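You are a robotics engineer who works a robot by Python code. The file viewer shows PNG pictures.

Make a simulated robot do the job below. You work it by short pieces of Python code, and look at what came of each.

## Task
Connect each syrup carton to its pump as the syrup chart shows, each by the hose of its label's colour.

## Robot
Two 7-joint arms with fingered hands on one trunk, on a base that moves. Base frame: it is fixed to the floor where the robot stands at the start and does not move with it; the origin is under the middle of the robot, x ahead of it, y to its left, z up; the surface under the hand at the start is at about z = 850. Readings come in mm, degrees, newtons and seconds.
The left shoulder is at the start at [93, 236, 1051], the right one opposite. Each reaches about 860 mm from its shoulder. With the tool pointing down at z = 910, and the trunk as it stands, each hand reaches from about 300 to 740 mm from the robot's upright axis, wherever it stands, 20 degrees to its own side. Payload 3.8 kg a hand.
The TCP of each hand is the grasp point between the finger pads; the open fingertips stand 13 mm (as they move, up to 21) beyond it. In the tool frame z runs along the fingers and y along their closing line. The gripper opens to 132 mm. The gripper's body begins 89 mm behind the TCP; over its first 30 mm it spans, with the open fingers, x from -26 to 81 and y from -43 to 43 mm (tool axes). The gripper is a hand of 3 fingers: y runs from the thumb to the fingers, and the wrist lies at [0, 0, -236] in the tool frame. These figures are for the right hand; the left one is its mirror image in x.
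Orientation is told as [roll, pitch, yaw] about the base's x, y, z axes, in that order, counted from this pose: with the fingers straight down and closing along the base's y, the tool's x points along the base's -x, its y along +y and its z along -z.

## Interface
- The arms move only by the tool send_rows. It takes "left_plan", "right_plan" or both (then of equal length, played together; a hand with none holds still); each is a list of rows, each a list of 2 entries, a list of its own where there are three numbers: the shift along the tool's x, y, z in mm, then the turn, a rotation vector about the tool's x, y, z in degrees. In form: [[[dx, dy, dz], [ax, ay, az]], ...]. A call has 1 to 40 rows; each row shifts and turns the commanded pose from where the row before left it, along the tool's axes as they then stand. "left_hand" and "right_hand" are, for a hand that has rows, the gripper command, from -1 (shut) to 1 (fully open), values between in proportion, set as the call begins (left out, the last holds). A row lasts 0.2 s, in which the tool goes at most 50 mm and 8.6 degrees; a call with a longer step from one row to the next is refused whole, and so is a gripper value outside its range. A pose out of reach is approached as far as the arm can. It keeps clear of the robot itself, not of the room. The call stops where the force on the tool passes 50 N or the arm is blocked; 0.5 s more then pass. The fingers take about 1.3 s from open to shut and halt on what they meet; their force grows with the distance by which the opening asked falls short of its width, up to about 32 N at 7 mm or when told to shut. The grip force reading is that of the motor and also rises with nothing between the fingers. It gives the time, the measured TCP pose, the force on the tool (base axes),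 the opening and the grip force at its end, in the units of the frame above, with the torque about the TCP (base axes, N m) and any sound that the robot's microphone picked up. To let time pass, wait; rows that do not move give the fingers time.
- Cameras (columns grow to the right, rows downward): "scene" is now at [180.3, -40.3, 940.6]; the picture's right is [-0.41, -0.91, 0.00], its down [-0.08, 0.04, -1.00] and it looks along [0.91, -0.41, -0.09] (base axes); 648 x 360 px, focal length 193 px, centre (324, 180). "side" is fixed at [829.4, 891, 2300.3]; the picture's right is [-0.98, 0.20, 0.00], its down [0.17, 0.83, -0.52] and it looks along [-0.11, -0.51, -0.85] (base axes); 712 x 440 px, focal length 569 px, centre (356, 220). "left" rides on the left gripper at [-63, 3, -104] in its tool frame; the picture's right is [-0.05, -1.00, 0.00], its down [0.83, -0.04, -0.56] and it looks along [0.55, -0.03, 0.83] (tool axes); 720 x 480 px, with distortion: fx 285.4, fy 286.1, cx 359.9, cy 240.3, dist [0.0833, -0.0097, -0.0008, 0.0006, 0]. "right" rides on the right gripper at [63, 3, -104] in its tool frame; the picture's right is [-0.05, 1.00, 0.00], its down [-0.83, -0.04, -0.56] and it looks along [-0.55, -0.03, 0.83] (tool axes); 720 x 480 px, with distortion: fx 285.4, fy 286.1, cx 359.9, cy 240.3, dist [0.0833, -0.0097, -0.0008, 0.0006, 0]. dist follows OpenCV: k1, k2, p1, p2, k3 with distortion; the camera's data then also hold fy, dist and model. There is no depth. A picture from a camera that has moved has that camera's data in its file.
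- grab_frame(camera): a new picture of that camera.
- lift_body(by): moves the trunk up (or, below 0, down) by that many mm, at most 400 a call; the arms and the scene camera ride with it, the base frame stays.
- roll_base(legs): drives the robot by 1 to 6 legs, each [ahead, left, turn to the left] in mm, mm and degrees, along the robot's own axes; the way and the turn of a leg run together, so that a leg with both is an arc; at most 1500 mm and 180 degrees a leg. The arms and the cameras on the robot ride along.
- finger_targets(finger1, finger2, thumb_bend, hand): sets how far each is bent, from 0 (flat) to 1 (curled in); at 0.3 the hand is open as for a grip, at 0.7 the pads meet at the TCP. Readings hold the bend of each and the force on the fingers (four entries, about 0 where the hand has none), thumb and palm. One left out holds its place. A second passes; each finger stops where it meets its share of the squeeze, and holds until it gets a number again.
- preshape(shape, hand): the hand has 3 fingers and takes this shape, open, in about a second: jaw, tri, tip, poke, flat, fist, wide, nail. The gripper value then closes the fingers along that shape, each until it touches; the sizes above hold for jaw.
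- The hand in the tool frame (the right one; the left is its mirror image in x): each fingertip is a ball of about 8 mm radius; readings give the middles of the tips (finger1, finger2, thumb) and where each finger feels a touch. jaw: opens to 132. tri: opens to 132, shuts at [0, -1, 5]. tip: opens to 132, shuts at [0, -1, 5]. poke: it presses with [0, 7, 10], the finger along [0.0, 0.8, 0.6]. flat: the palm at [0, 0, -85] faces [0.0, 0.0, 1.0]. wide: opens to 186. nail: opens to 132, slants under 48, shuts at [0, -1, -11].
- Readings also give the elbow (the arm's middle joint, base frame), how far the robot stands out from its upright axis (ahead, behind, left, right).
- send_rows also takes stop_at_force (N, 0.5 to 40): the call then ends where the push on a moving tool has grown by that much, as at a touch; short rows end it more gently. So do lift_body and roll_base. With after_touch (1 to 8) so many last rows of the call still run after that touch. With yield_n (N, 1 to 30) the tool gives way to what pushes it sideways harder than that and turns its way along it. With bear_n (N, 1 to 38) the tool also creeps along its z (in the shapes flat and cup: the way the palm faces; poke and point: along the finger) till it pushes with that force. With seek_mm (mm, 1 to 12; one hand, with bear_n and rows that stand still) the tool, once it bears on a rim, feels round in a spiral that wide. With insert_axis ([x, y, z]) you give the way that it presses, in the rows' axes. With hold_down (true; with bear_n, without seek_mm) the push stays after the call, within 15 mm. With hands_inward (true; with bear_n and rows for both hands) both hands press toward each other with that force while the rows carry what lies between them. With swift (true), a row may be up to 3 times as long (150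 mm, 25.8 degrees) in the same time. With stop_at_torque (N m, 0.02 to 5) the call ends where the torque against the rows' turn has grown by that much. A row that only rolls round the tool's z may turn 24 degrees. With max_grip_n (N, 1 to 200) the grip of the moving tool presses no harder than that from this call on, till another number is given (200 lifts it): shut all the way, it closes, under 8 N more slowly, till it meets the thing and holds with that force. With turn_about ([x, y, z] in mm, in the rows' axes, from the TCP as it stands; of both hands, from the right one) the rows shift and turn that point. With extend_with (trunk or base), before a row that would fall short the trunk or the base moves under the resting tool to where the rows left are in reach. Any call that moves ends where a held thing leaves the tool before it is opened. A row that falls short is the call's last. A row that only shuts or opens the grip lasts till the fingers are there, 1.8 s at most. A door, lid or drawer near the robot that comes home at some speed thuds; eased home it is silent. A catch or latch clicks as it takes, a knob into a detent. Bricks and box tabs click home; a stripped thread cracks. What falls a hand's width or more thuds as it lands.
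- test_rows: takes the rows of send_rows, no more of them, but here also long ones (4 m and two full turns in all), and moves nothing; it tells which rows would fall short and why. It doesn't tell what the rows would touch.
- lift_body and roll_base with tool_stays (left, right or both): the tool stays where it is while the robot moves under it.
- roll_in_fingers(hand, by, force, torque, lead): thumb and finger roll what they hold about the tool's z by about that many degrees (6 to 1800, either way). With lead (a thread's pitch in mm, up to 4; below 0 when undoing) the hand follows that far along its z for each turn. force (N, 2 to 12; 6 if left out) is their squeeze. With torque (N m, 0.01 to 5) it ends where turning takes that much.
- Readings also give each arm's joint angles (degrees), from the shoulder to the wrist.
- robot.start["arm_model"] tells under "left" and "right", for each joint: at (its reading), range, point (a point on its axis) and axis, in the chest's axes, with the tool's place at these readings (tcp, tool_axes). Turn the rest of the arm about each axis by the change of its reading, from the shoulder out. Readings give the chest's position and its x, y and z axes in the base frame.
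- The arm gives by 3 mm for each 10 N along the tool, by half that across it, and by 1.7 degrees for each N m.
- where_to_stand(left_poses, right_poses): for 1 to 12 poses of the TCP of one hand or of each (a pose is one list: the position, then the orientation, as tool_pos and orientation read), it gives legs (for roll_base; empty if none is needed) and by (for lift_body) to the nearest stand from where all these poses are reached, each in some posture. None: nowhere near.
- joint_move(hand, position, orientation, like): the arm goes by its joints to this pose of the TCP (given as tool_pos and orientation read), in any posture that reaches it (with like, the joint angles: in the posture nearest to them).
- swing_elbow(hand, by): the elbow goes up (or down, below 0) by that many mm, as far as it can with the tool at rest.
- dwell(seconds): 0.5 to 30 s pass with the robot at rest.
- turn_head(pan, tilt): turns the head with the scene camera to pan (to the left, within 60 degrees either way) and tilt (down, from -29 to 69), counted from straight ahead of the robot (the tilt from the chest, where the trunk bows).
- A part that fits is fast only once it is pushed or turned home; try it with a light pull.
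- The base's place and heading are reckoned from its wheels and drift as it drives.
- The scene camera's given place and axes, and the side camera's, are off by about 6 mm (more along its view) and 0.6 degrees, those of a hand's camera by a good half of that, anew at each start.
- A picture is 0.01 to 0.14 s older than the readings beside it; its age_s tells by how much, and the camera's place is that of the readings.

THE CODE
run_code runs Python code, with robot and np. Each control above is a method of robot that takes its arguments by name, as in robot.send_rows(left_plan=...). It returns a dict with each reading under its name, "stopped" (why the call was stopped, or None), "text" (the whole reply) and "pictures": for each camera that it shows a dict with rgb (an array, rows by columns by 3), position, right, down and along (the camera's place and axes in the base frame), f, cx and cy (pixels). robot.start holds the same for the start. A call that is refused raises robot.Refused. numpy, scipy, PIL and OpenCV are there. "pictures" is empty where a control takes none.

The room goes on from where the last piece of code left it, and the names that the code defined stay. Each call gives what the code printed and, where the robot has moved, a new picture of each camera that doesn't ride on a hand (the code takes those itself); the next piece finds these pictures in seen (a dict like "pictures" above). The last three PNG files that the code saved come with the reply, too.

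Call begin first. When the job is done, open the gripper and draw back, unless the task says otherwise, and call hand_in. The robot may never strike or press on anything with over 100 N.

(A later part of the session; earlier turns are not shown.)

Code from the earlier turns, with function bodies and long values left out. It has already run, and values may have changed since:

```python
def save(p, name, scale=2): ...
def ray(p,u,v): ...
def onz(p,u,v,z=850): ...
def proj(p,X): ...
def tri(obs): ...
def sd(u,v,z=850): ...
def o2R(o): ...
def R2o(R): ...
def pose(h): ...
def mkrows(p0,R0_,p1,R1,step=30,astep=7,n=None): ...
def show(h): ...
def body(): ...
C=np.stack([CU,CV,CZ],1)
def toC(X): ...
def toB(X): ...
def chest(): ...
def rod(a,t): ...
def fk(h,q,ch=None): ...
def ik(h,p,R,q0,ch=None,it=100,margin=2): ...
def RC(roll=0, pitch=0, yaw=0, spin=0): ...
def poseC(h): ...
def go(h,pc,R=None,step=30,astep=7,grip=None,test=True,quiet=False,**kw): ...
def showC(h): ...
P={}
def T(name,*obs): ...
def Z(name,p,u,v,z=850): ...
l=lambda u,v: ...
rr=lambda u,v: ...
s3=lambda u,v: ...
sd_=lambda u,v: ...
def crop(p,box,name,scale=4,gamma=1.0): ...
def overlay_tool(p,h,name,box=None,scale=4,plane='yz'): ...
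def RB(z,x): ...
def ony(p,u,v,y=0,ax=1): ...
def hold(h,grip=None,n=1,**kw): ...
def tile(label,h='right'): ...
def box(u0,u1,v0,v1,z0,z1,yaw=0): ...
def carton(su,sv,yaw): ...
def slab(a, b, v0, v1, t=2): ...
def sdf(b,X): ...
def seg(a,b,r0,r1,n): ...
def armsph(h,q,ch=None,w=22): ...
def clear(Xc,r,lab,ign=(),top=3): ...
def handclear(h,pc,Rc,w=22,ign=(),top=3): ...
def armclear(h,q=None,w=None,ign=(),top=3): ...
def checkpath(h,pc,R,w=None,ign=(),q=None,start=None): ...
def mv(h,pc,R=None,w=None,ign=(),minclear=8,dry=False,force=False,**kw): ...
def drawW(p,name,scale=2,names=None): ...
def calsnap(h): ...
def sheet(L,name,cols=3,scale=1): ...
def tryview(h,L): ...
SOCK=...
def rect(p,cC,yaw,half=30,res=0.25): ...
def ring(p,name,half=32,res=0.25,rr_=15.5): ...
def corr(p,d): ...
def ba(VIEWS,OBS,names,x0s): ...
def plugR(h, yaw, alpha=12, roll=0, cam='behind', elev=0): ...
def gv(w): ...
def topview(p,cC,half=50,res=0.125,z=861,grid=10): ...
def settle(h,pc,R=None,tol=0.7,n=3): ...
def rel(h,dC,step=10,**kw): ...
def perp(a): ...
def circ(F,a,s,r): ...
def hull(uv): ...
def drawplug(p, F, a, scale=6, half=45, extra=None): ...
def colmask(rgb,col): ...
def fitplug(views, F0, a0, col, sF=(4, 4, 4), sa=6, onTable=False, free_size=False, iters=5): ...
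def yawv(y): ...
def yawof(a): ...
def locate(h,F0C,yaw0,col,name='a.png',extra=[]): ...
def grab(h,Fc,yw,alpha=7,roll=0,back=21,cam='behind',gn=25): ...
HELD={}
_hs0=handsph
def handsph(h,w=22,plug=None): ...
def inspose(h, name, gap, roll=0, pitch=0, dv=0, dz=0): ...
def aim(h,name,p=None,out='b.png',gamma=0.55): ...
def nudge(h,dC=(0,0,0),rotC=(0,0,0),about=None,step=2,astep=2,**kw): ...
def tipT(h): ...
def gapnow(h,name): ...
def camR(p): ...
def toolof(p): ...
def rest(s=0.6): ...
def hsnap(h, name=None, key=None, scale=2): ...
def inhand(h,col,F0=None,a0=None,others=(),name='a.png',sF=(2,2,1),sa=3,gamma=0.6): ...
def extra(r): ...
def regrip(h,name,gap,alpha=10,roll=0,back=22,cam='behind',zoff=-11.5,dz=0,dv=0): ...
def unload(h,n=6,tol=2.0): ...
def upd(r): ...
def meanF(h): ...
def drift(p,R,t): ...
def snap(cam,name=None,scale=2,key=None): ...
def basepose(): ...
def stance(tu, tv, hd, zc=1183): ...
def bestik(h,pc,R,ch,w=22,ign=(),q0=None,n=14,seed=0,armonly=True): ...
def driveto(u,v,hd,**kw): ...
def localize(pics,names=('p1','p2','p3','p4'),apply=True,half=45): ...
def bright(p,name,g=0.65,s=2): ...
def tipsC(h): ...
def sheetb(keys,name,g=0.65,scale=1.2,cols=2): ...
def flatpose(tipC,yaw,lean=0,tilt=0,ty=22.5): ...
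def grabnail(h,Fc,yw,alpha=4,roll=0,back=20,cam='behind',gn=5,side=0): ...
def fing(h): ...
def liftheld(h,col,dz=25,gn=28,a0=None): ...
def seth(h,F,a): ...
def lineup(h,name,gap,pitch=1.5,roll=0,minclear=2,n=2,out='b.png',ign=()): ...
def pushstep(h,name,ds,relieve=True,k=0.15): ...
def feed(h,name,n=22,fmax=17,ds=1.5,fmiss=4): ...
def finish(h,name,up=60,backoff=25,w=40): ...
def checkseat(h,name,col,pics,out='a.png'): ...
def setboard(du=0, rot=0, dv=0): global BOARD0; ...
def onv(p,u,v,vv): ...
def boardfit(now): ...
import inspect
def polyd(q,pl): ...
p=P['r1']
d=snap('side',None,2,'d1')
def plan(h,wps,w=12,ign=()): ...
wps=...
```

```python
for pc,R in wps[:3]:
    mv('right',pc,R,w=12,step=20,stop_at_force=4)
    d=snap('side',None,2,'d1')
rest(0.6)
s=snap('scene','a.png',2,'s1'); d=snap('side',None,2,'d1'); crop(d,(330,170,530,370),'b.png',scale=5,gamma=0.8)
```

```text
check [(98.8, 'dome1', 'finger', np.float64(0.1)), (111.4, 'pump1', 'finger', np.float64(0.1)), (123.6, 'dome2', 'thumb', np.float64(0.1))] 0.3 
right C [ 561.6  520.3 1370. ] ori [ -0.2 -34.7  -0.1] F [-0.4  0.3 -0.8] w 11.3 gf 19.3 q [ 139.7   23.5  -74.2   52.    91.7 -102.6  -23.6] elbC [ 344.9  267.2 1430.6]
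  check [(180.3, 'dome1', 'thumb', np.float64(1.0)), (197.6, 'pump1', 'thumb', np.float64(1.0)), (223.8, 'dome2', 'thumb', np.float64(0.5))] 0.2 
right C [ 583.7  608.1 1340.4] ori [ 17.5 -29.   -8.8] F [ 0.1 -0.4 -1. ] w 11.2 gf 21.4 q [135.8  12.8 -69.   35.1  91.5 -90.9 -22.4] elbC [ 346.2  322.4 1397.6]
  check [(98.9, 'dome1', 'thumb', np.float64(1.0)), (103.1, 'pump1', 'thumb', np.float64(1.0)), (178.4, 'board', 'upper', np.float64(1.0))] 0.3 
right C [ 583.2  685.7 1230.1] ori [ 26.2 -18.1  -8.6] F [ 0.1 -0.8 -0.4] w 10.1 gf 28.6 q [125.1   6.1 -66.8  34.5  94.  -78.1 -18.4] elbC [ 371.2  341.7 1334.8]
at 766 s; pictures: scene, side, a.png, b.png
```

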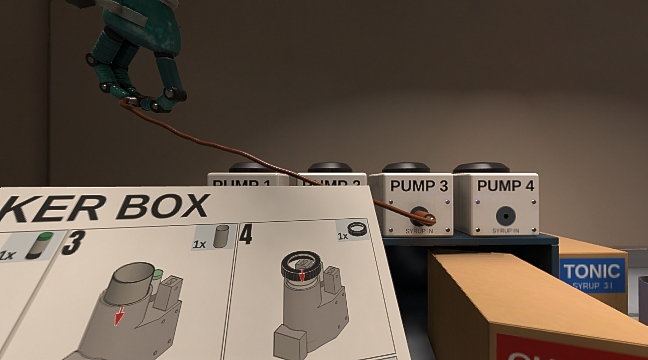

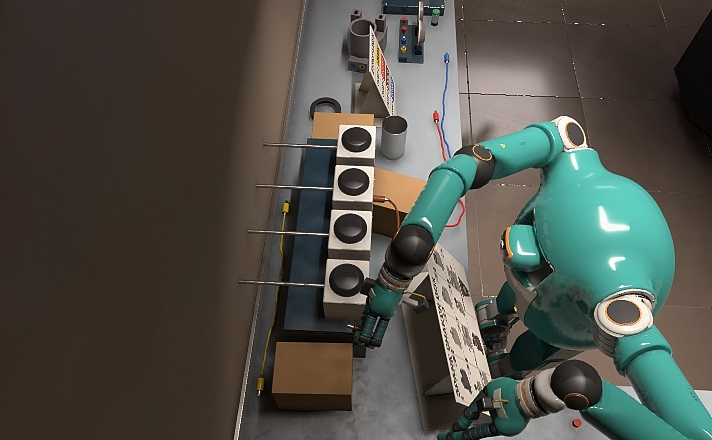

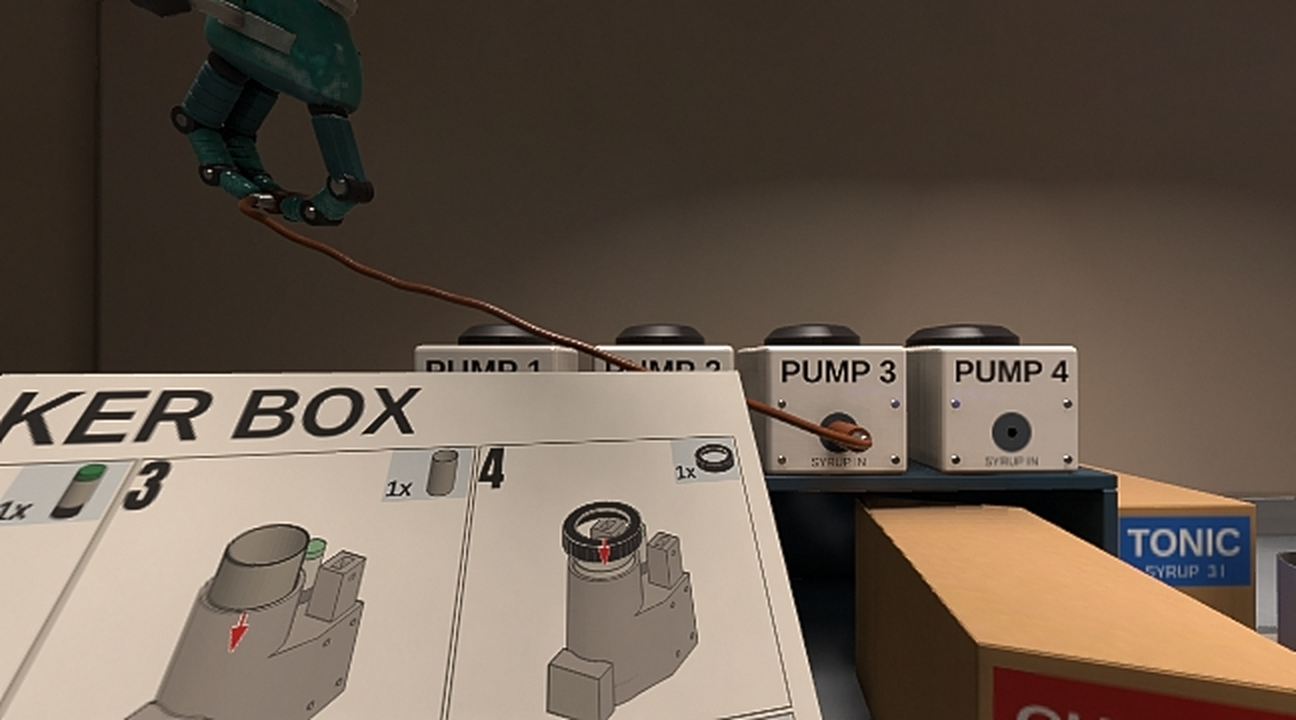

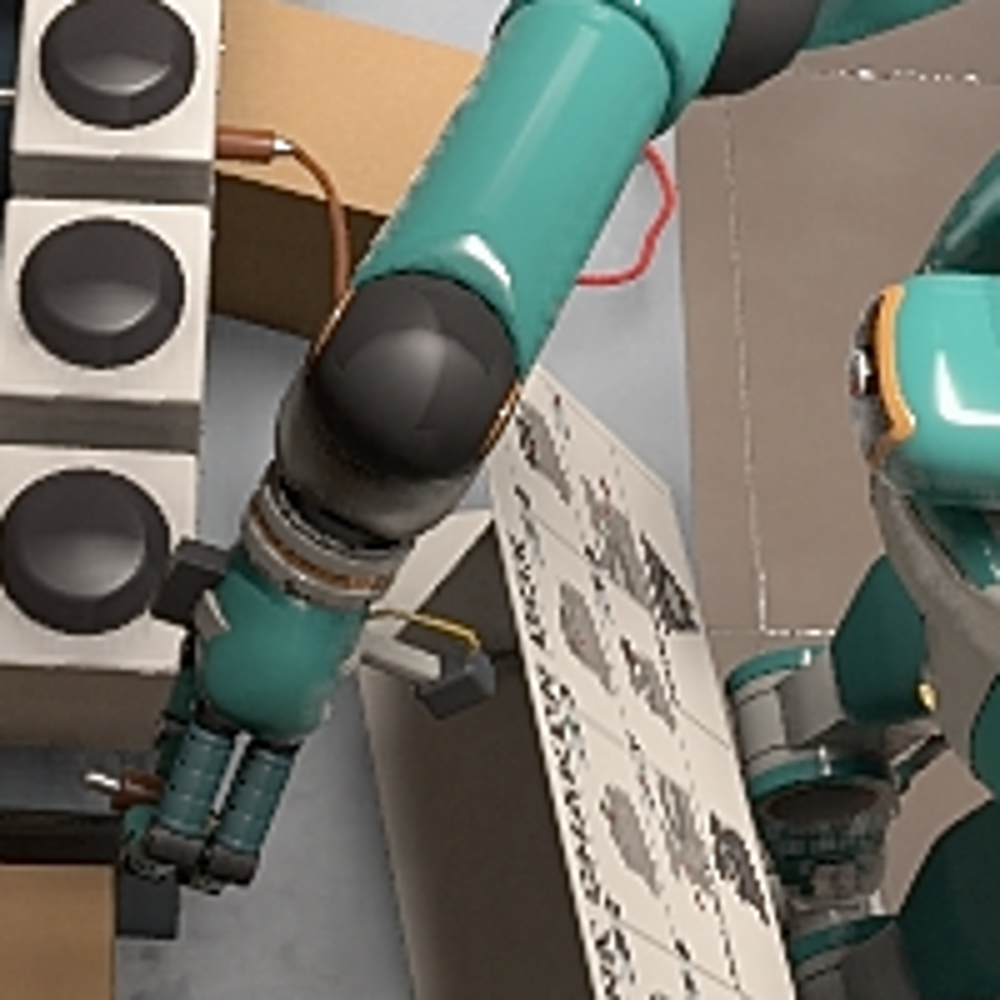

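```python
fing('right')
H0=HELD['right']
inhand('right','brown',F0=H0[0].copy(),a0=H0[1].copy(),gamma=0.5)
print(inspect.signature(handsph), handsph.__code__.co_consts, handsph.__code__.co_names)
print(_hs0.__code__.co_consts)
```

```text
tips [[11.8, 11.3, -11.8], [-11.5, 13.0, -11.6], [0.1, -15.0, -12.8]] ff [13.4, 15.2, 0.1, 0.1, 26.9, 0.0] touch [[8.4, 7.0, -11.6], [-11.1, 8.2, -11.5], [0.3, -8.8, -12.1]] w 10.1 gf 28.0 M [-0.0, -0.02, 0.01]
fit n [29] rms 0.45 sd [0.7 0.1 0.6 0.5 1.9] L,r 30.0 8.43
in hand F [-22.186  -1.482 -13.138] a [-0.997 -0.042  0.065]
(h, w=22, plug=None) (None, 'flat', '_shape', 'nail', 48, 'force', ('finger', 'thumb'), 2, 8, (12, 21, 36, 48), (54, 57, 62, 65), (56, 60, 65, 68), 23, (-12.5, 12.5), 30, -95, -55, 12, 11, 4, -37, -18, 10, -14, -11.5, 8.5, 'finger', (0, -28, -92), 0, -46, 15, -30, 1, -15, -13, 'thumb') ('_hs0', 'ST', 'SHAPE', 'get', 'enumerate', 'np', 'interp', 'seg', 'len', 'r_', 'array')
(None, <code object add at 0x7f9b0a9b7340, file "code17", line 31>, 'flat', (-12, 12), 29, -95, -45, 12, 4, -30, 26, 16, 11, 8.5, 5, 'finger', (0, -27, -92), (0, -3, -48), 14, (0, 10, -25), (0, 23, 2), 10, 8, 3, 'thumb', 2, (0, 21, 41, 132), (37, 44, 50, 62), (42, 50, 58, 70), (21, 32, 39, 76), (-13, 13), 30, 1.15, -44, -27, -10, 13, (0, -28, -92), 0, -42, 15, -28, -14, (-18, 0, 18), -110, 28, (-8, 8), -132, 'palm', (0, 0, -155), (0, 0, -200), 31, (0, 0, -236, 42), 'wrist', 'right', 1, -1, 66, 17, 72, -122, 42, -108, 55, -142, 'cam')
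at 767 s; pictures: scene, side, a.png
```

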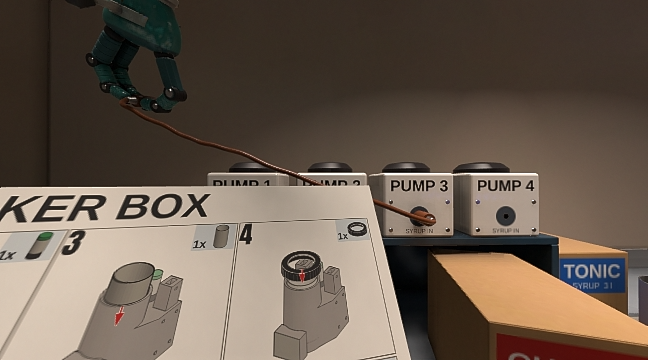

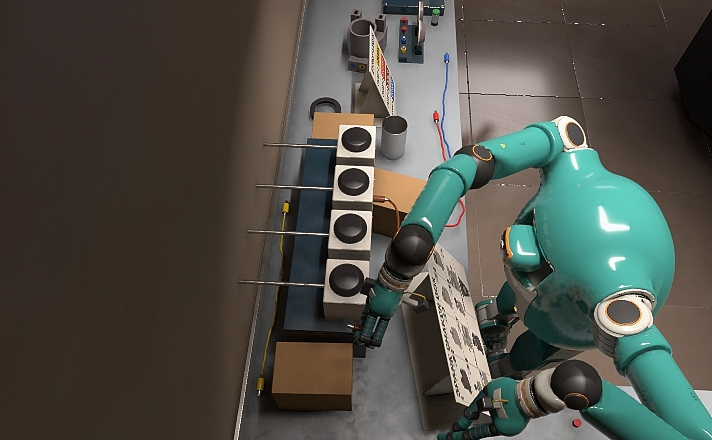

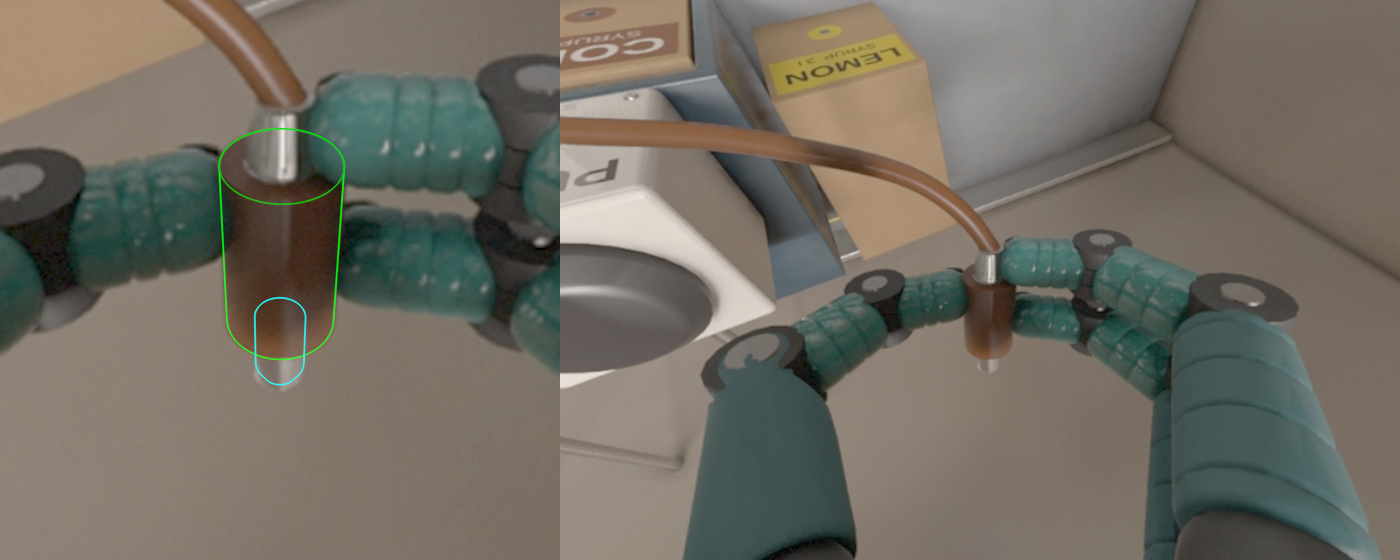

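```python
hold('right',-1,1,max_grip_n=20)
upd(robot.turn_head(pan=55,tilt=-25))
s=snap('scene',None,2,'s1')
pL,RL=pose('left')
print(proj(s,pL),proj(s,pL+RL@np.array([0,0,-236])))
c=proj(s,pL+RL@np.array([0,0,-130]))[0]
crop(s,(int(c[0])-80,max(0,int(c[1])-80),int(c[0])+80,max(0,int(c[1])-80)+160),'a.png',scale=7,gamma=0.6)
d=snap('side',None,2,'d1'); crop(d,(420,350,560,440),'b.png',scale=8,gamma=0.7)
```

```text
[[297.6 104.6]] [[207.4 -39.8]]
at 769 s; pictures: scene, side, a.png, b.png
```

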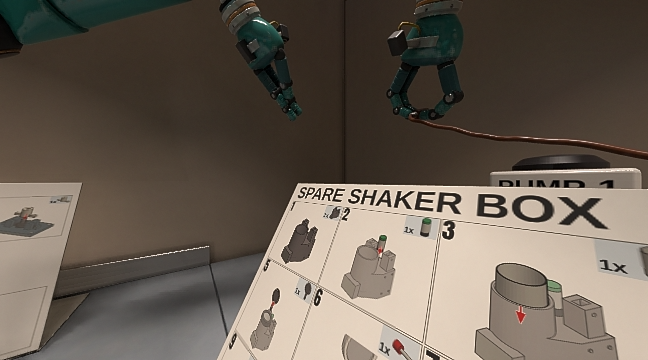

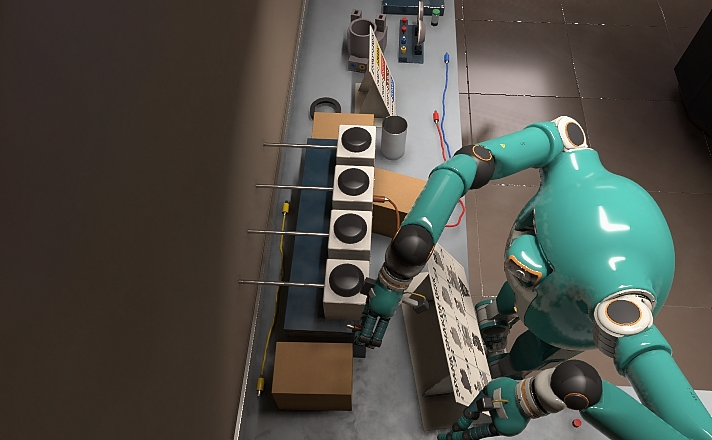

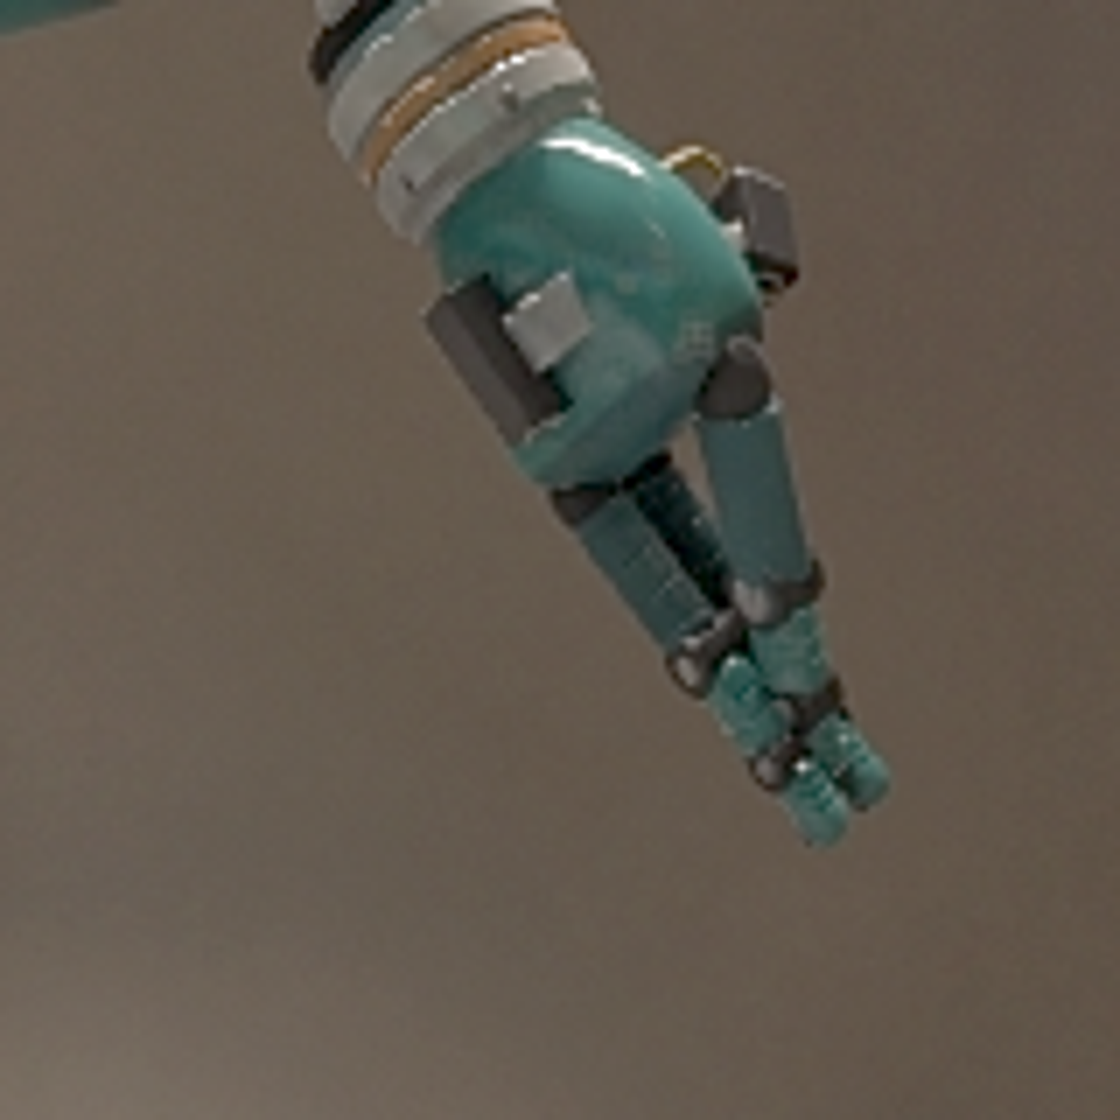

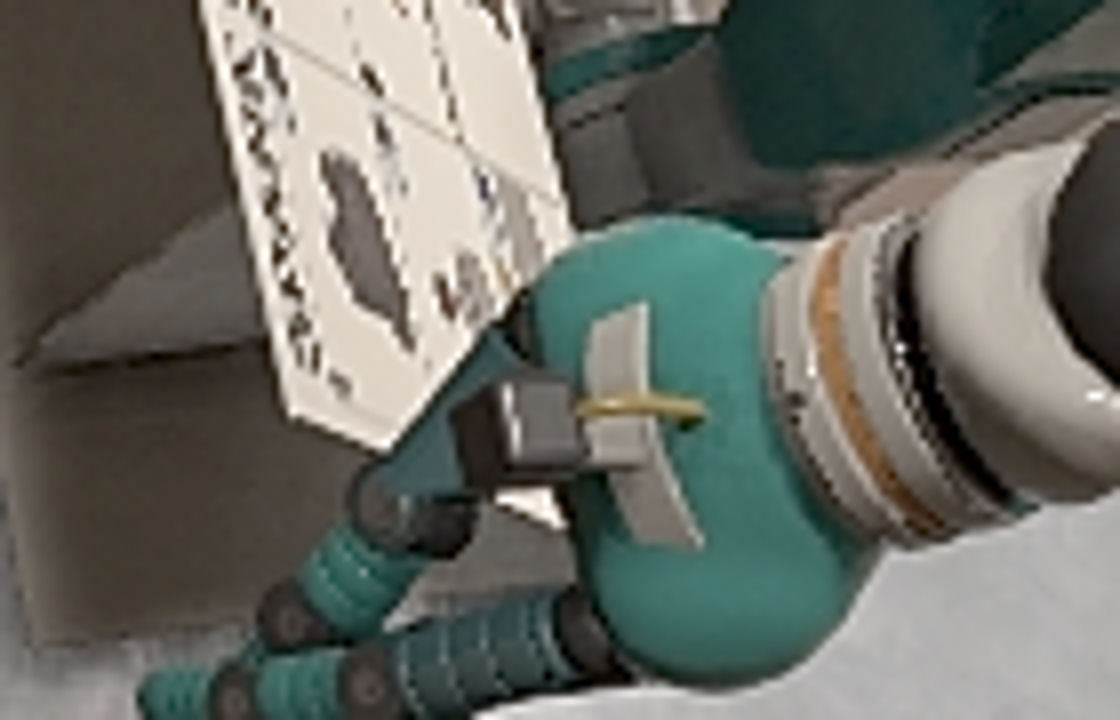

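```python
upd(robot.turn_head(pan=0,tilt=0))
seth('right',np.array([-23.5,-1.5,-11.7]),np.array([-0.997,-0.042,0.065]))
mv('right',[560,700,1130],plugR('right',0,15,25),w=12,step=15,stop_at_force=3)
mv('right',[535,690,1030],plugR('right',0,8,22),w=12,step=12,stop_at_force=3)
rest(0.5)
d=snap('side',None,2,'d1'); crop(d,(330,190,530,390),'b.png',scale=5,gamma=0.8)
hsnap('right','a.png','r1'); fing('right')
```

```text
check [(49.2, 'pump1', 'thumb', np.float64(1.0)), (67.2, 'dome1', 'thumb', np.float64(0.83)), (99.4, 'board', 'cam', np.float64(1.0))] 0.1 
right C [ 561.8  701.4 1128. ] ori [ 25.6 -13.3  -6.7] F [ 0.4 -0.1 -0.3] w 9.4 gf 19.8 q [115.1   7.6 -70.3  49.1  92.1 -71.3  -9.9] elbC [ 402.2  326.9 1284.6]
  check [(29.1, 'board', 'cam', np.float64(1.0)), (40.6, 'shelftop', 'thumb', np.float64(1.0)), (45.4, 'shelfL', 'thumb', np.float64(1.0))] 0.3 
right C [ 534.   691.  1031.1] ori [22.5 -7.6 -2.8] F [-0.1 -1.4  0.5] w 9.4 gf 20.1 q [106.1   7.2 -73.4  55.6  91.8 -68.3  -9.4] elbC [ 418.1  313.8 1236.3]
  tips [[11.8, 11.3, -11.8], [-12.3, 13.0, -10.2], [0.2, -15.3, -11.7]] ff [11.2, 12.4, 0.0, 0.0, 21.5, 0.1] touch [[8.3, 6.6, -12.4], [-11.3, 8.7, -11.0], [-0.2, -9.5, -11.9]] w 9.4 gf 19.7 M [-0.03, -0.01, 0.02]
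at 781 s; pictures: scene, side, b.png, a.png
```

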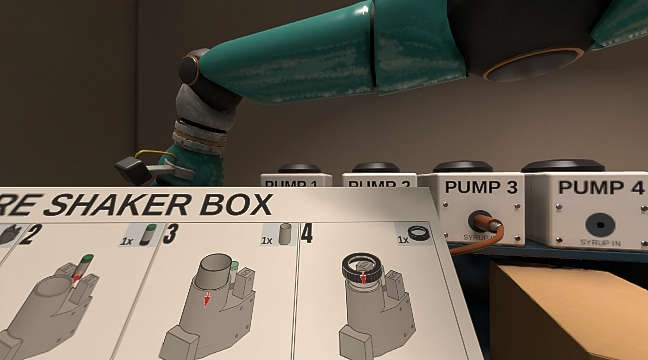

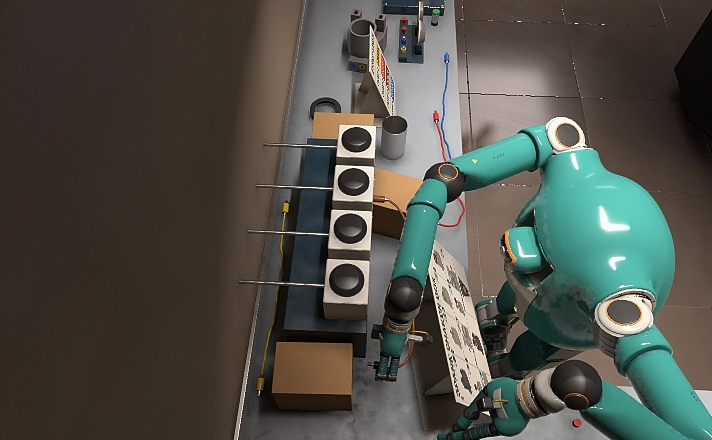

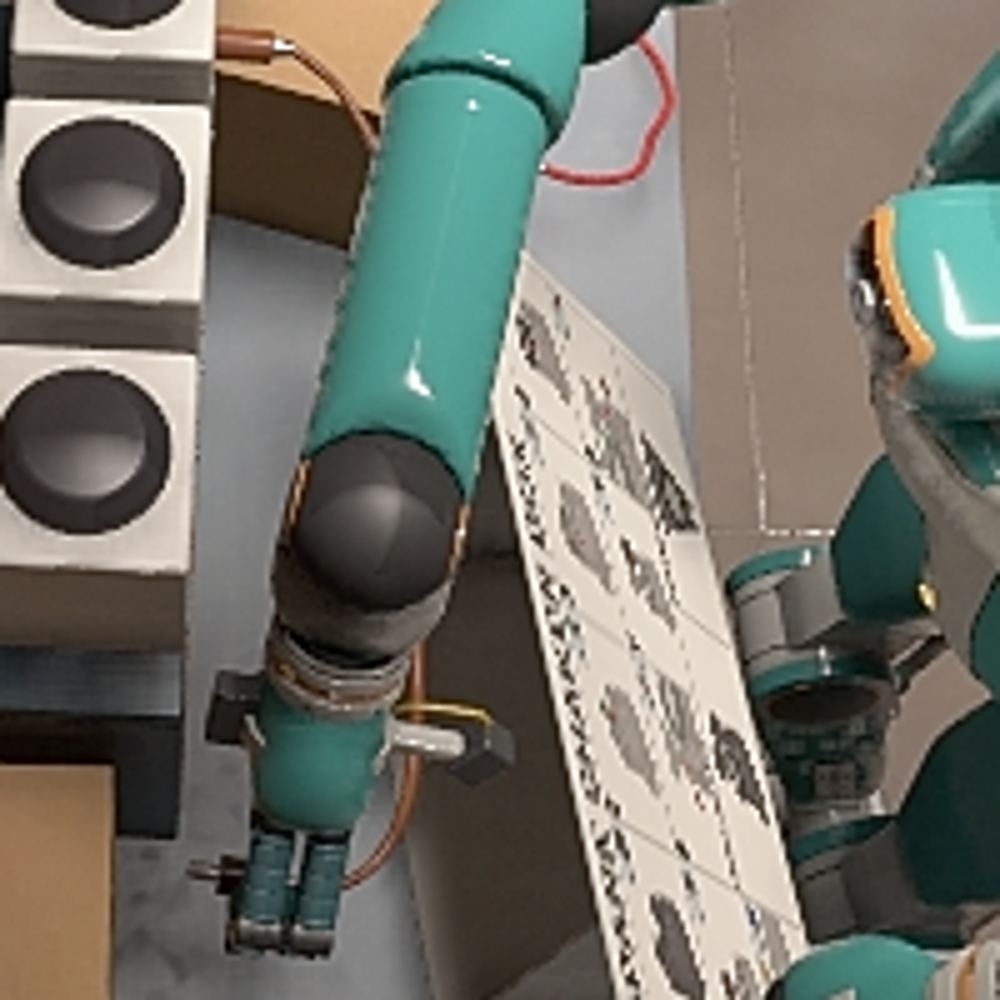

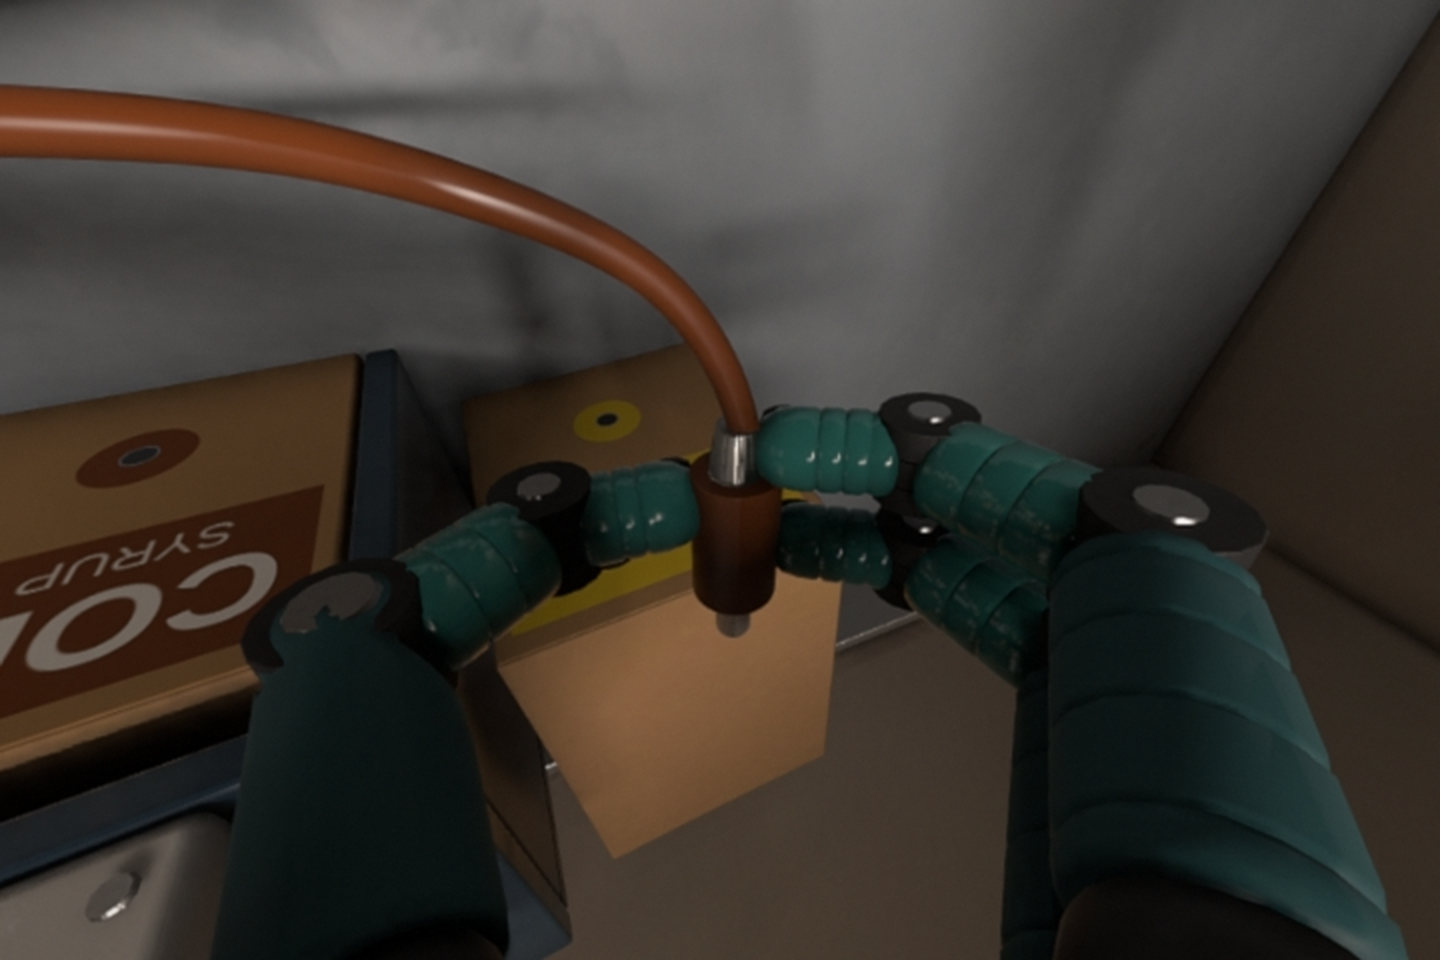

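```python
upd(robot.swing_elbow(hand='right',by=50)); showC('right'); print(armclear('right'))
wps=[([530,670,965],plugR('right',0,4,16)),([522,600,925],plugR('right',0,2,8))]
pc,Rr=inspose('right','cola',30,0,1.5); wps.append((pc,Rr))
pc,Rr=inspose('right','cola',20,0,1.5); wps.append((pc,Rr))
pc,Rr=inspose('right','cola',0,0,1.5); wps.append((pc,Rr))
plan('right',wps)
print(R2o(C@Rr) if False else '', (C.T@Rr)[:,2])
```

```text
right C [ 534.1  691.  1030.9] ori [22.5 -7.6 -2.8] F [-0.8 -0.8 -0.3] w 9.4 gf 20.6 q [116.9   8.5 -94.1  55.7 114.9 -56.4 -12.6] elbC [ 401.2  322.3 1286.6]
[(30.0, 'board', 'cam'), (38.5, 'shelftop', 'thumb'), (43.4, 'shelfL', 'thumb')]
[530 670 965] ([(23.7, 'board', 'cam', np.float64(0.25)), (35.0, 'shelfL', 'thumb', np.float64(0.75)), (35.1, 'shelftop', 'thumb', np.float64(0.5))], np.float64(0.3), array([111.8,   4.9, -96.4,  51.7, 115.7, -59.9, -16.1]))
[522 600 925] ([(25.7, 'pump1', 'wrist', np.float64(1.0)), (27.6, 'shelftop', 'palm', np.float64(0.8)), (30.2, 'shelfL', 'palm', np.float64(1.0))], np.float64(0.3), array([ 110.3,   11.5, -101.1,   63.8,  114.3,  -61.1,  -13. ]))
[522. 537. 885.] ([(22.7, 'board', 'fore', np.float64(1.0)), (26.1, 'pump1', 'wrist', np.float64(0.25)), (29.1, 'shelftop', 'palm', np.float64(0.25))], np.float64(0.0), array([ 110.5,   14.7, -108.1,   73.7,  108.8,  -59.6,   -9. ]))
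[532. 537. 885.] ([(24.6, 'pump1', 'wrist', np.float64(1.0)), (25.3, 'board', 'fore', np.float64(0.5)), (25.7, 'cola', 'finger', np.float64(1.0))], np.float64(0.2), array([ 109.9,   14.5, -107.9,   71.3,  109.2,  -60.3,  -11. ]))
[552. 537. 885.] ([(4.4, 'pump1', 'wrist', np.float64(1.0)), (5.6, 'cola', 'finger', np.float64(1.0)), (5.6, 'shelftop', 'palm', np.float64(1.0))], np.float64(0.0), array([ 108.4,   13.6, -107.4,   65.8,  110.1,  -61.9,  -15.5]))
 [ 0.1  0.  -1. ]
at 782 s; pictures: scene, side
```

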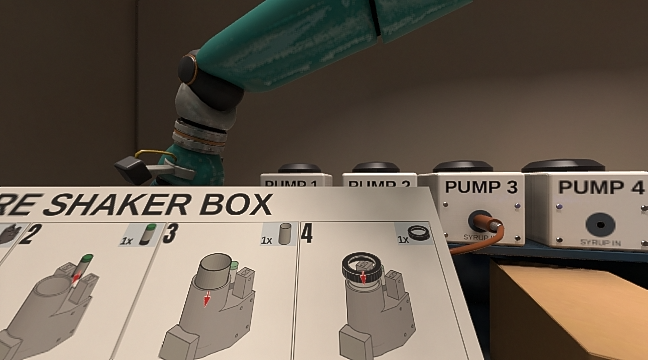

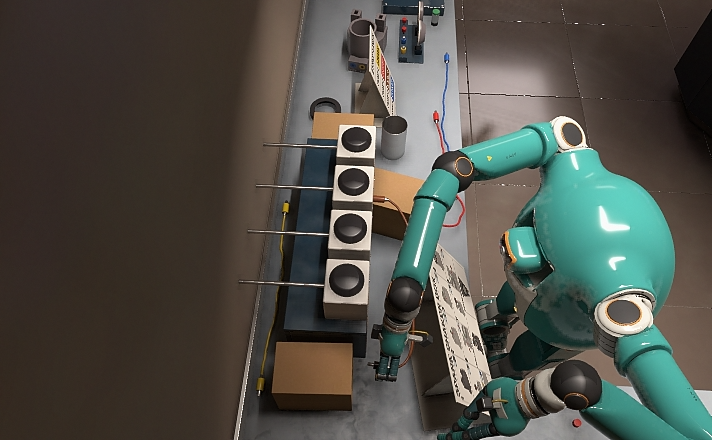

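```python
pc0=hsnap('right',None,'c0')
mv('right',*wps[0],w=12,step=10,stop_at_force=3); print(armclear('right')); rest(0.5); pc1=hsnap('right',None,'c1')
mv('right',*wps[1],w=12,step=10,stop_at_force=3); print(armclear('right')); rest(0.5); pc2=hsnap('right',None,'c2')
bright(pc2,'a.png')
d=snap('side',None,2,'d1'); crop(d,(330,190,530,390),'b.png',scale=5,gamma=0.8)
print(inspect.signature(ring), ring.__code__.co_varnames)
```

```text
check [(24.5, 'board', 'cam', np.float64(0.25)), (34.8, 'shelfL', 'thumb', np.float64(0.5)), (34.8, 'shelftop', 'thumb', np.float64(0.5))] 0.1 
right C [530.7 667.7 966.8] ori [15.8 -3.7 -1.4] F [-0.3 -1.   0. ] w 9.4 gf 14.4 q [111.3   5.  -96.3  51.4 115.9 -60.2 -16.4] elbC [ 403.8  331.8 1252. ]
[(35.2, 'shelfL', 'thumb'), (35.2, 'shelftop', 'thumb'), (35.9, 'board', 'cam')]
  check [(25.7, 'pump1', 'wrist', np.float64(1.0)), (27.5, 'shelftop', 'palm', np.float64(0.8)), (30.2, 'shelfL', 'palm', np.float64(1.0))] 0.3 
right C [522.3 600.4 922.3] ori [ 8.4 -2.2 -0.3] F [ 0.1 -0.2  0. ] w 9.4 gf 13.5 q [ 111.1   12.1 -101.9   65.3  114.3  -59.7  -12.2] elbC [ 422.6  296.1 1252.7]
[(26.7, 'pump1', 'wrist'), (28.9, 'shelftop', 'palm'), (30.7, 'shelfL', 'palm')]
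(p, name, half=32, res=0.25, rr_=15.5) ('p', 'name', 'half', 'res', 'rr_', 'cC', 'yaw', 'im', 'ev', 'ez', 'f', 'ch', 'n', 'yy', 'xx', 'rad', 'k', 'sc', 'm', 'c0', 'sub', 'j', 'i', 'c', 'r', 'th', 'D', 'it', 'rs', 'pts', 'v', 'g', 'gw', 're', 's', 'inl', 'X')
at 791 s; pictures: scene, side, a.png, b.png
```

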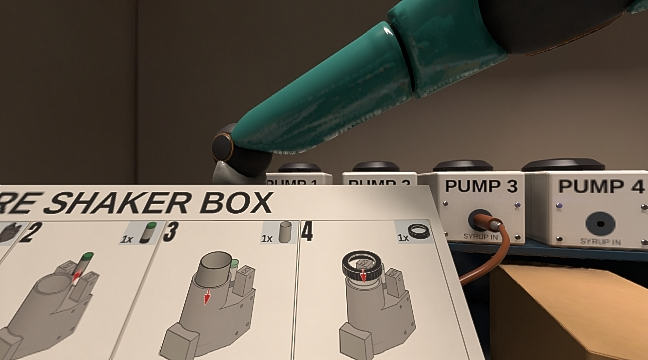

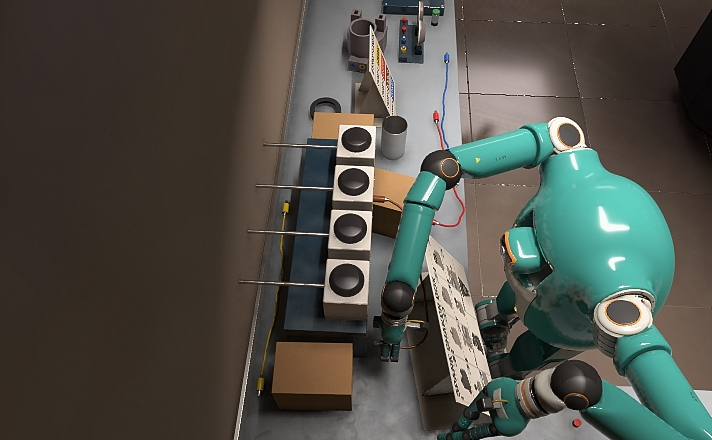

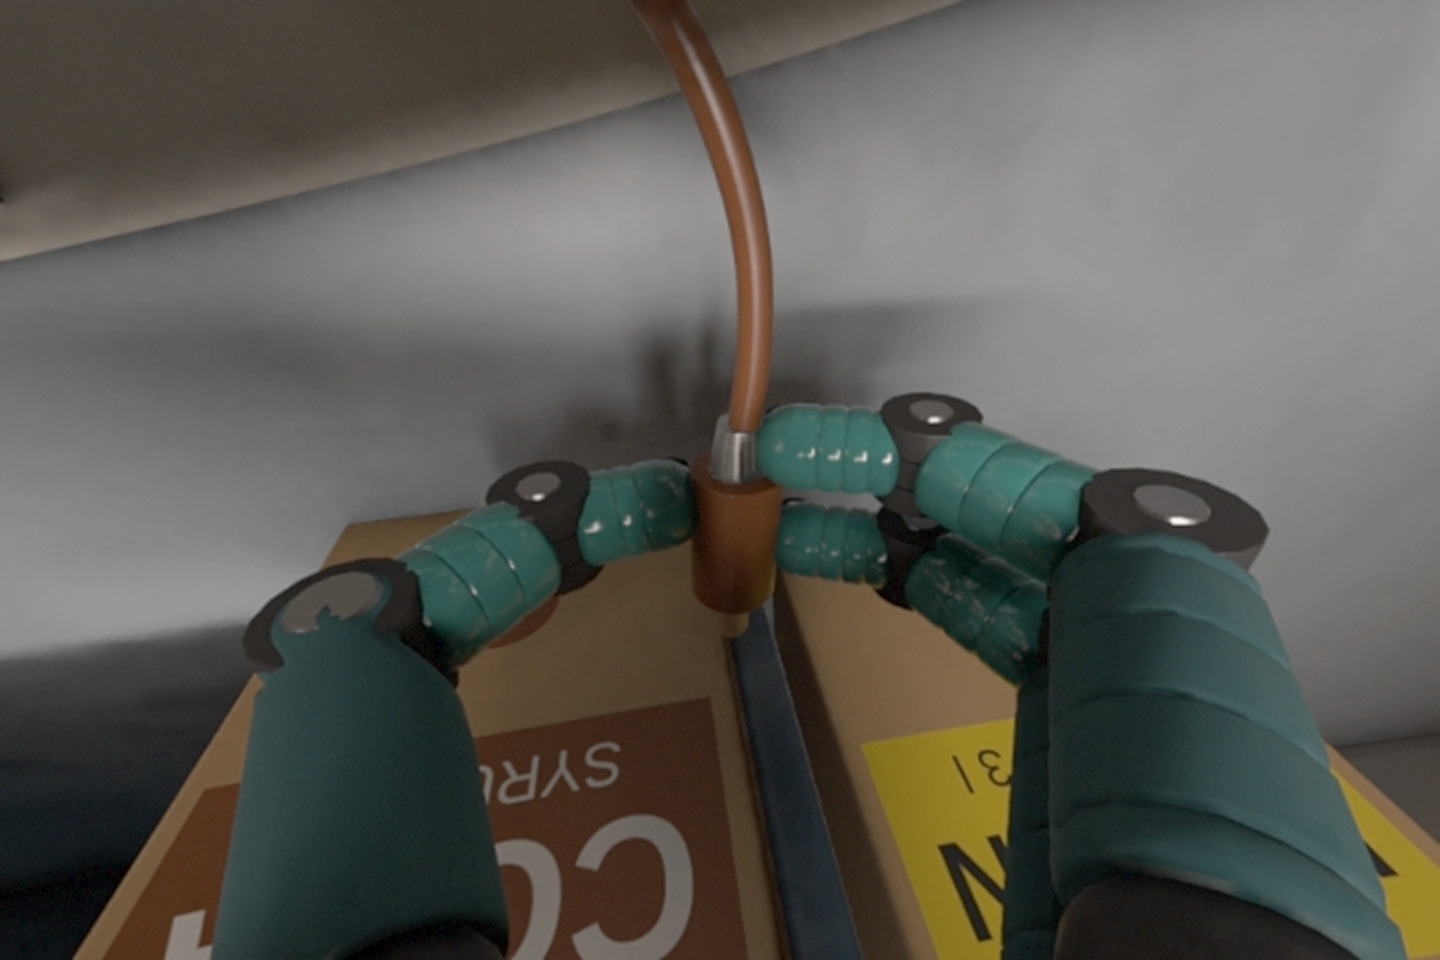

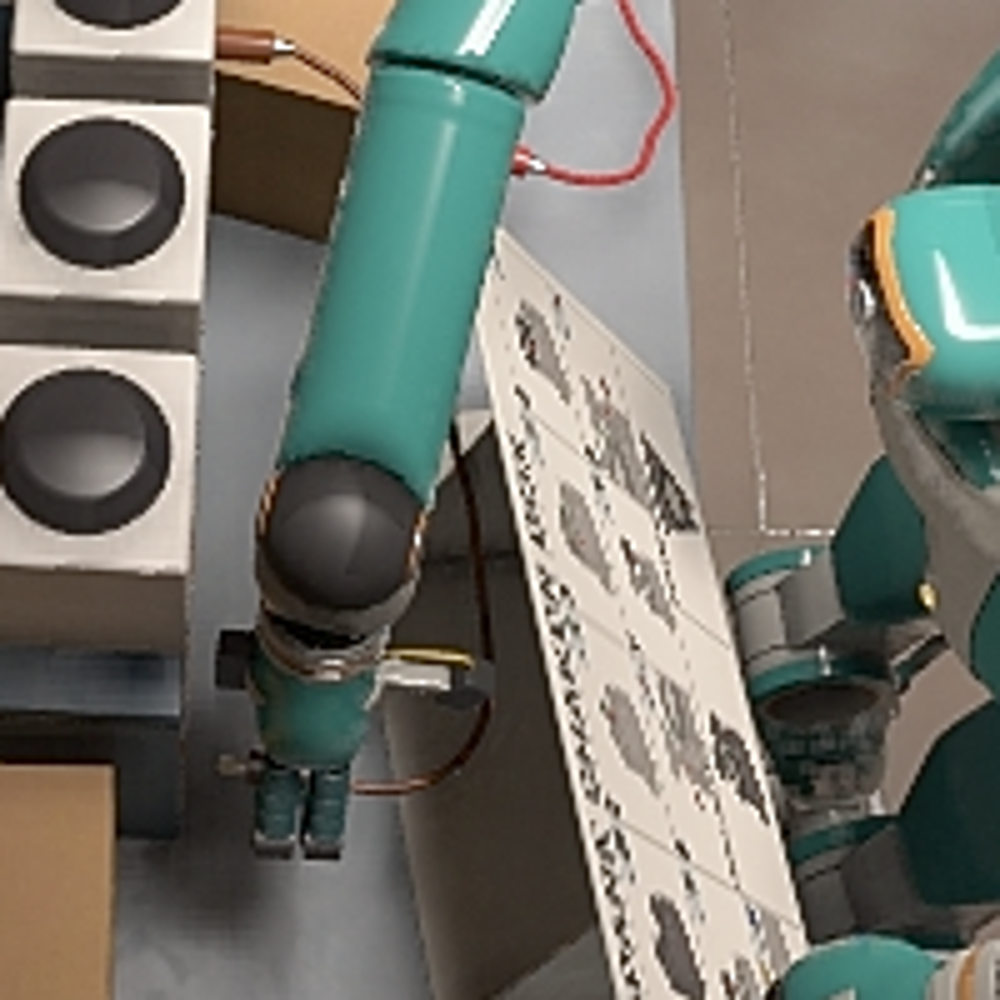

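```python
for k in ('c0','c1'):
    try:
        r=ring(P[k],'cola'); print(k,r if not isinstance(r,dict) else {a:b for a,b in r.items() if np.size(b)<5})
    except Exception as e: print(k,e)
# bottom front edge of the cola carton
for k,pts in (('c0',[(2,414),(358,354)]),('c2',[(348,524),(455,511)])):
    print(k,[toC(np.array(onz(P[k],x/2,y/2,850)).ravel()) for x,y in pts])
bright(P['c1'],'a.png')
print(SOCK['cola'])
```

```text
c0 {'X': array([574.5, 535.1, 900.1]), 'uv': array([ 69.5, 227.9]), 'r': np.float64(15.030300240001498), 'inl': np.float64(1.0), 'con': np.float64(31.116415880029923)}
c1 {'X': array([574.5, 536.4, 903.4]), 'uv': array([121. , 277.6]), 'r': np.float64(14.835689617597835), 'inl': np.float64(1.0), 'con': np.float64(28.195976842360373)}
c0 [array([575.4, 485.4, 850. ]), array([577. , 594.5, 850. ])]
c2 [array([577.2, 476.9, 850. ]), array([577.4, 511.1, 850. ])]
(array([574.5, 536.6, 899.3]), 0)
at 791 s; pictures: a.png
```

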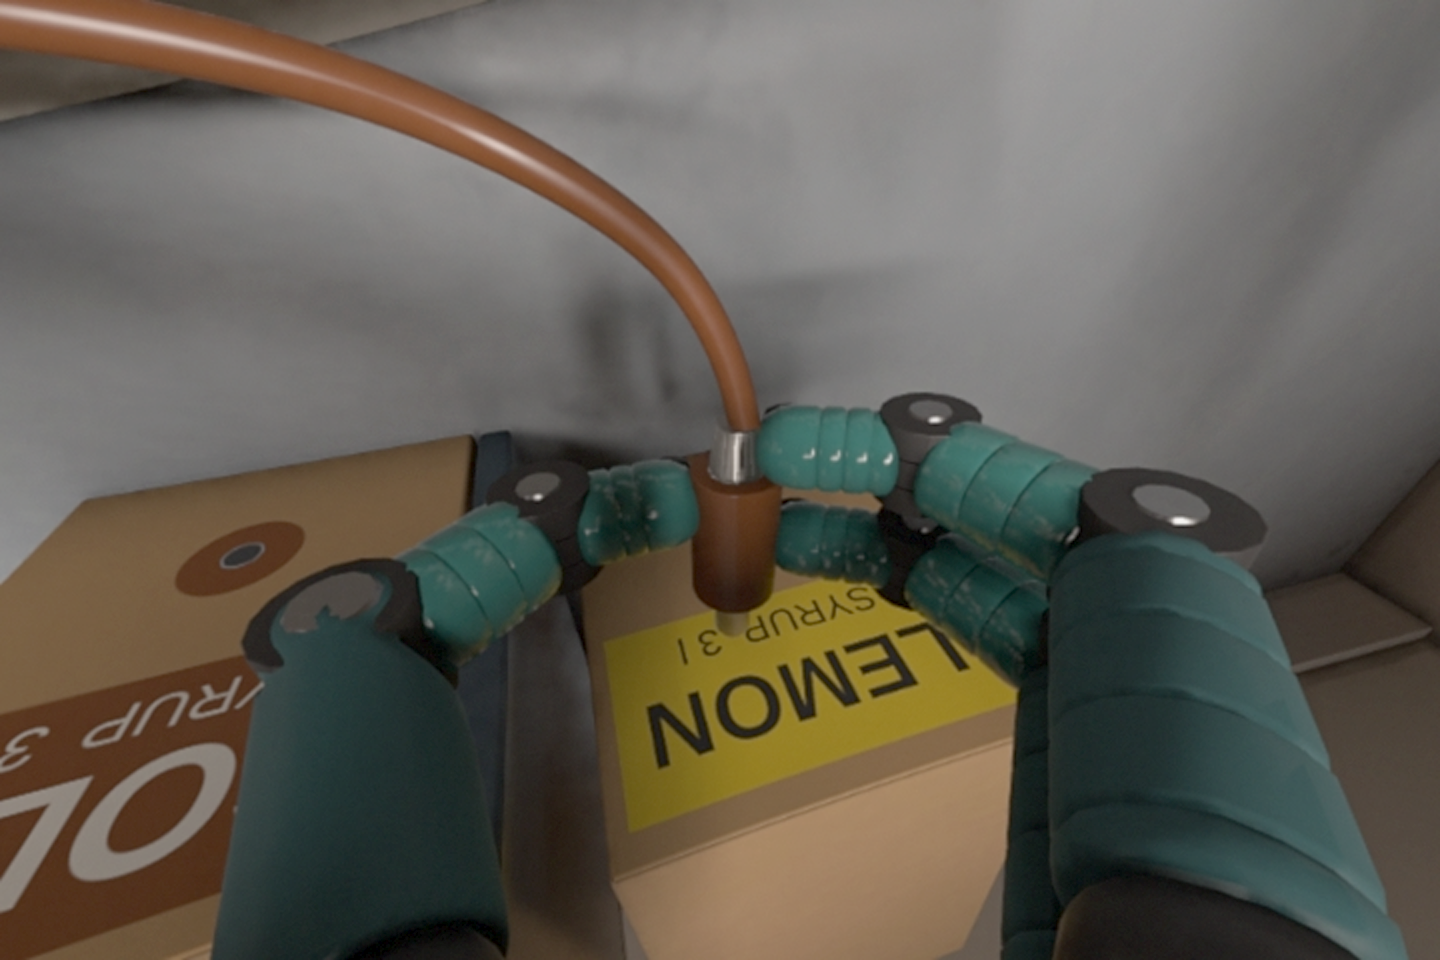

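```python
SOCK['cola']=(np.array([576.0,536.5,899.4]),-0.5)
H0=HELD['right']
inhand('right','brown',F0=H0[0].copy(),a0=H0[1].copy(),gamma=0.5,name='c.png',sF=(2,2,0.3)); fing('right')
pc,Rr=inspose('right','cola',26,0,1.5)
mv('right',pc,Rr,w=12,step=8,stop_at_force=3); print(armclear('right')); rest(0.6)
p=hsnap('right',None,'c3')
r=ring(p,'cola'); print(r['X'],r['r'],r['inl'], toC(np.array(onz(p,r['uv'][0],r['uv'][1],899.4)).ravel()))
print(aim('right','cola',p))
d=snap('side',None,2,'d1'); crop(d,(330,190,530,390),'a.png',scale=5,gamma=0.8)
```

```text
fit n [36] rms 1.02 sd [0.4 0.1 0.3 0.6 0.9] L,r 30.0 8.39
in hand F [-21.058  -2.343 -11.553] a [-0.861 -0.099  0.498]
  tips [[12.4, 10.5, -11.5], [-12.3, 13.0, -10.2], [0.2, -15.3, -11.7]] ff [8.5, 8.9, 0.1, 0.0, 14.7, 0.1] touch [[8.2, 6.9, -11.3], [-11.1, 7.7, -9.4], [0.0, -8.4, -12.1]] w 9.4 gf 13.9 M [-0.01, 0.01, -0.03]
  check [(-37.1, 'board', 'wrist', np.float64(1.0)), (22.2, 'counter', 'finger', np.float64(1.0)), (27.2, 'cola', 'finger', np.float64(1.0))] 0.1 
Traceback (most recent call last):
  File "code110", line 5, in <module>
    mv('right',pc,Rr,w=12,step=8,stop_at_force=3); print(armclear('right')); rest(0.6)
    ~~^^^^^^^^^^^^^^^^^^^^^^^^^^^^^^^^^^^^^^^^^^^
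  File "code17", line 82, in mv
    if (not ok or c[0][0]<minclear) and not force: raise RuntimeError('move refused by my check')
                                                   ^^^^^^^^^^^^^^^^^^^^^^^^^^^^^^^^^^^^^^^^^^^^^^
RuntimeError: move refused by my check
at 791 s; pictures: scene, side, c.png
```

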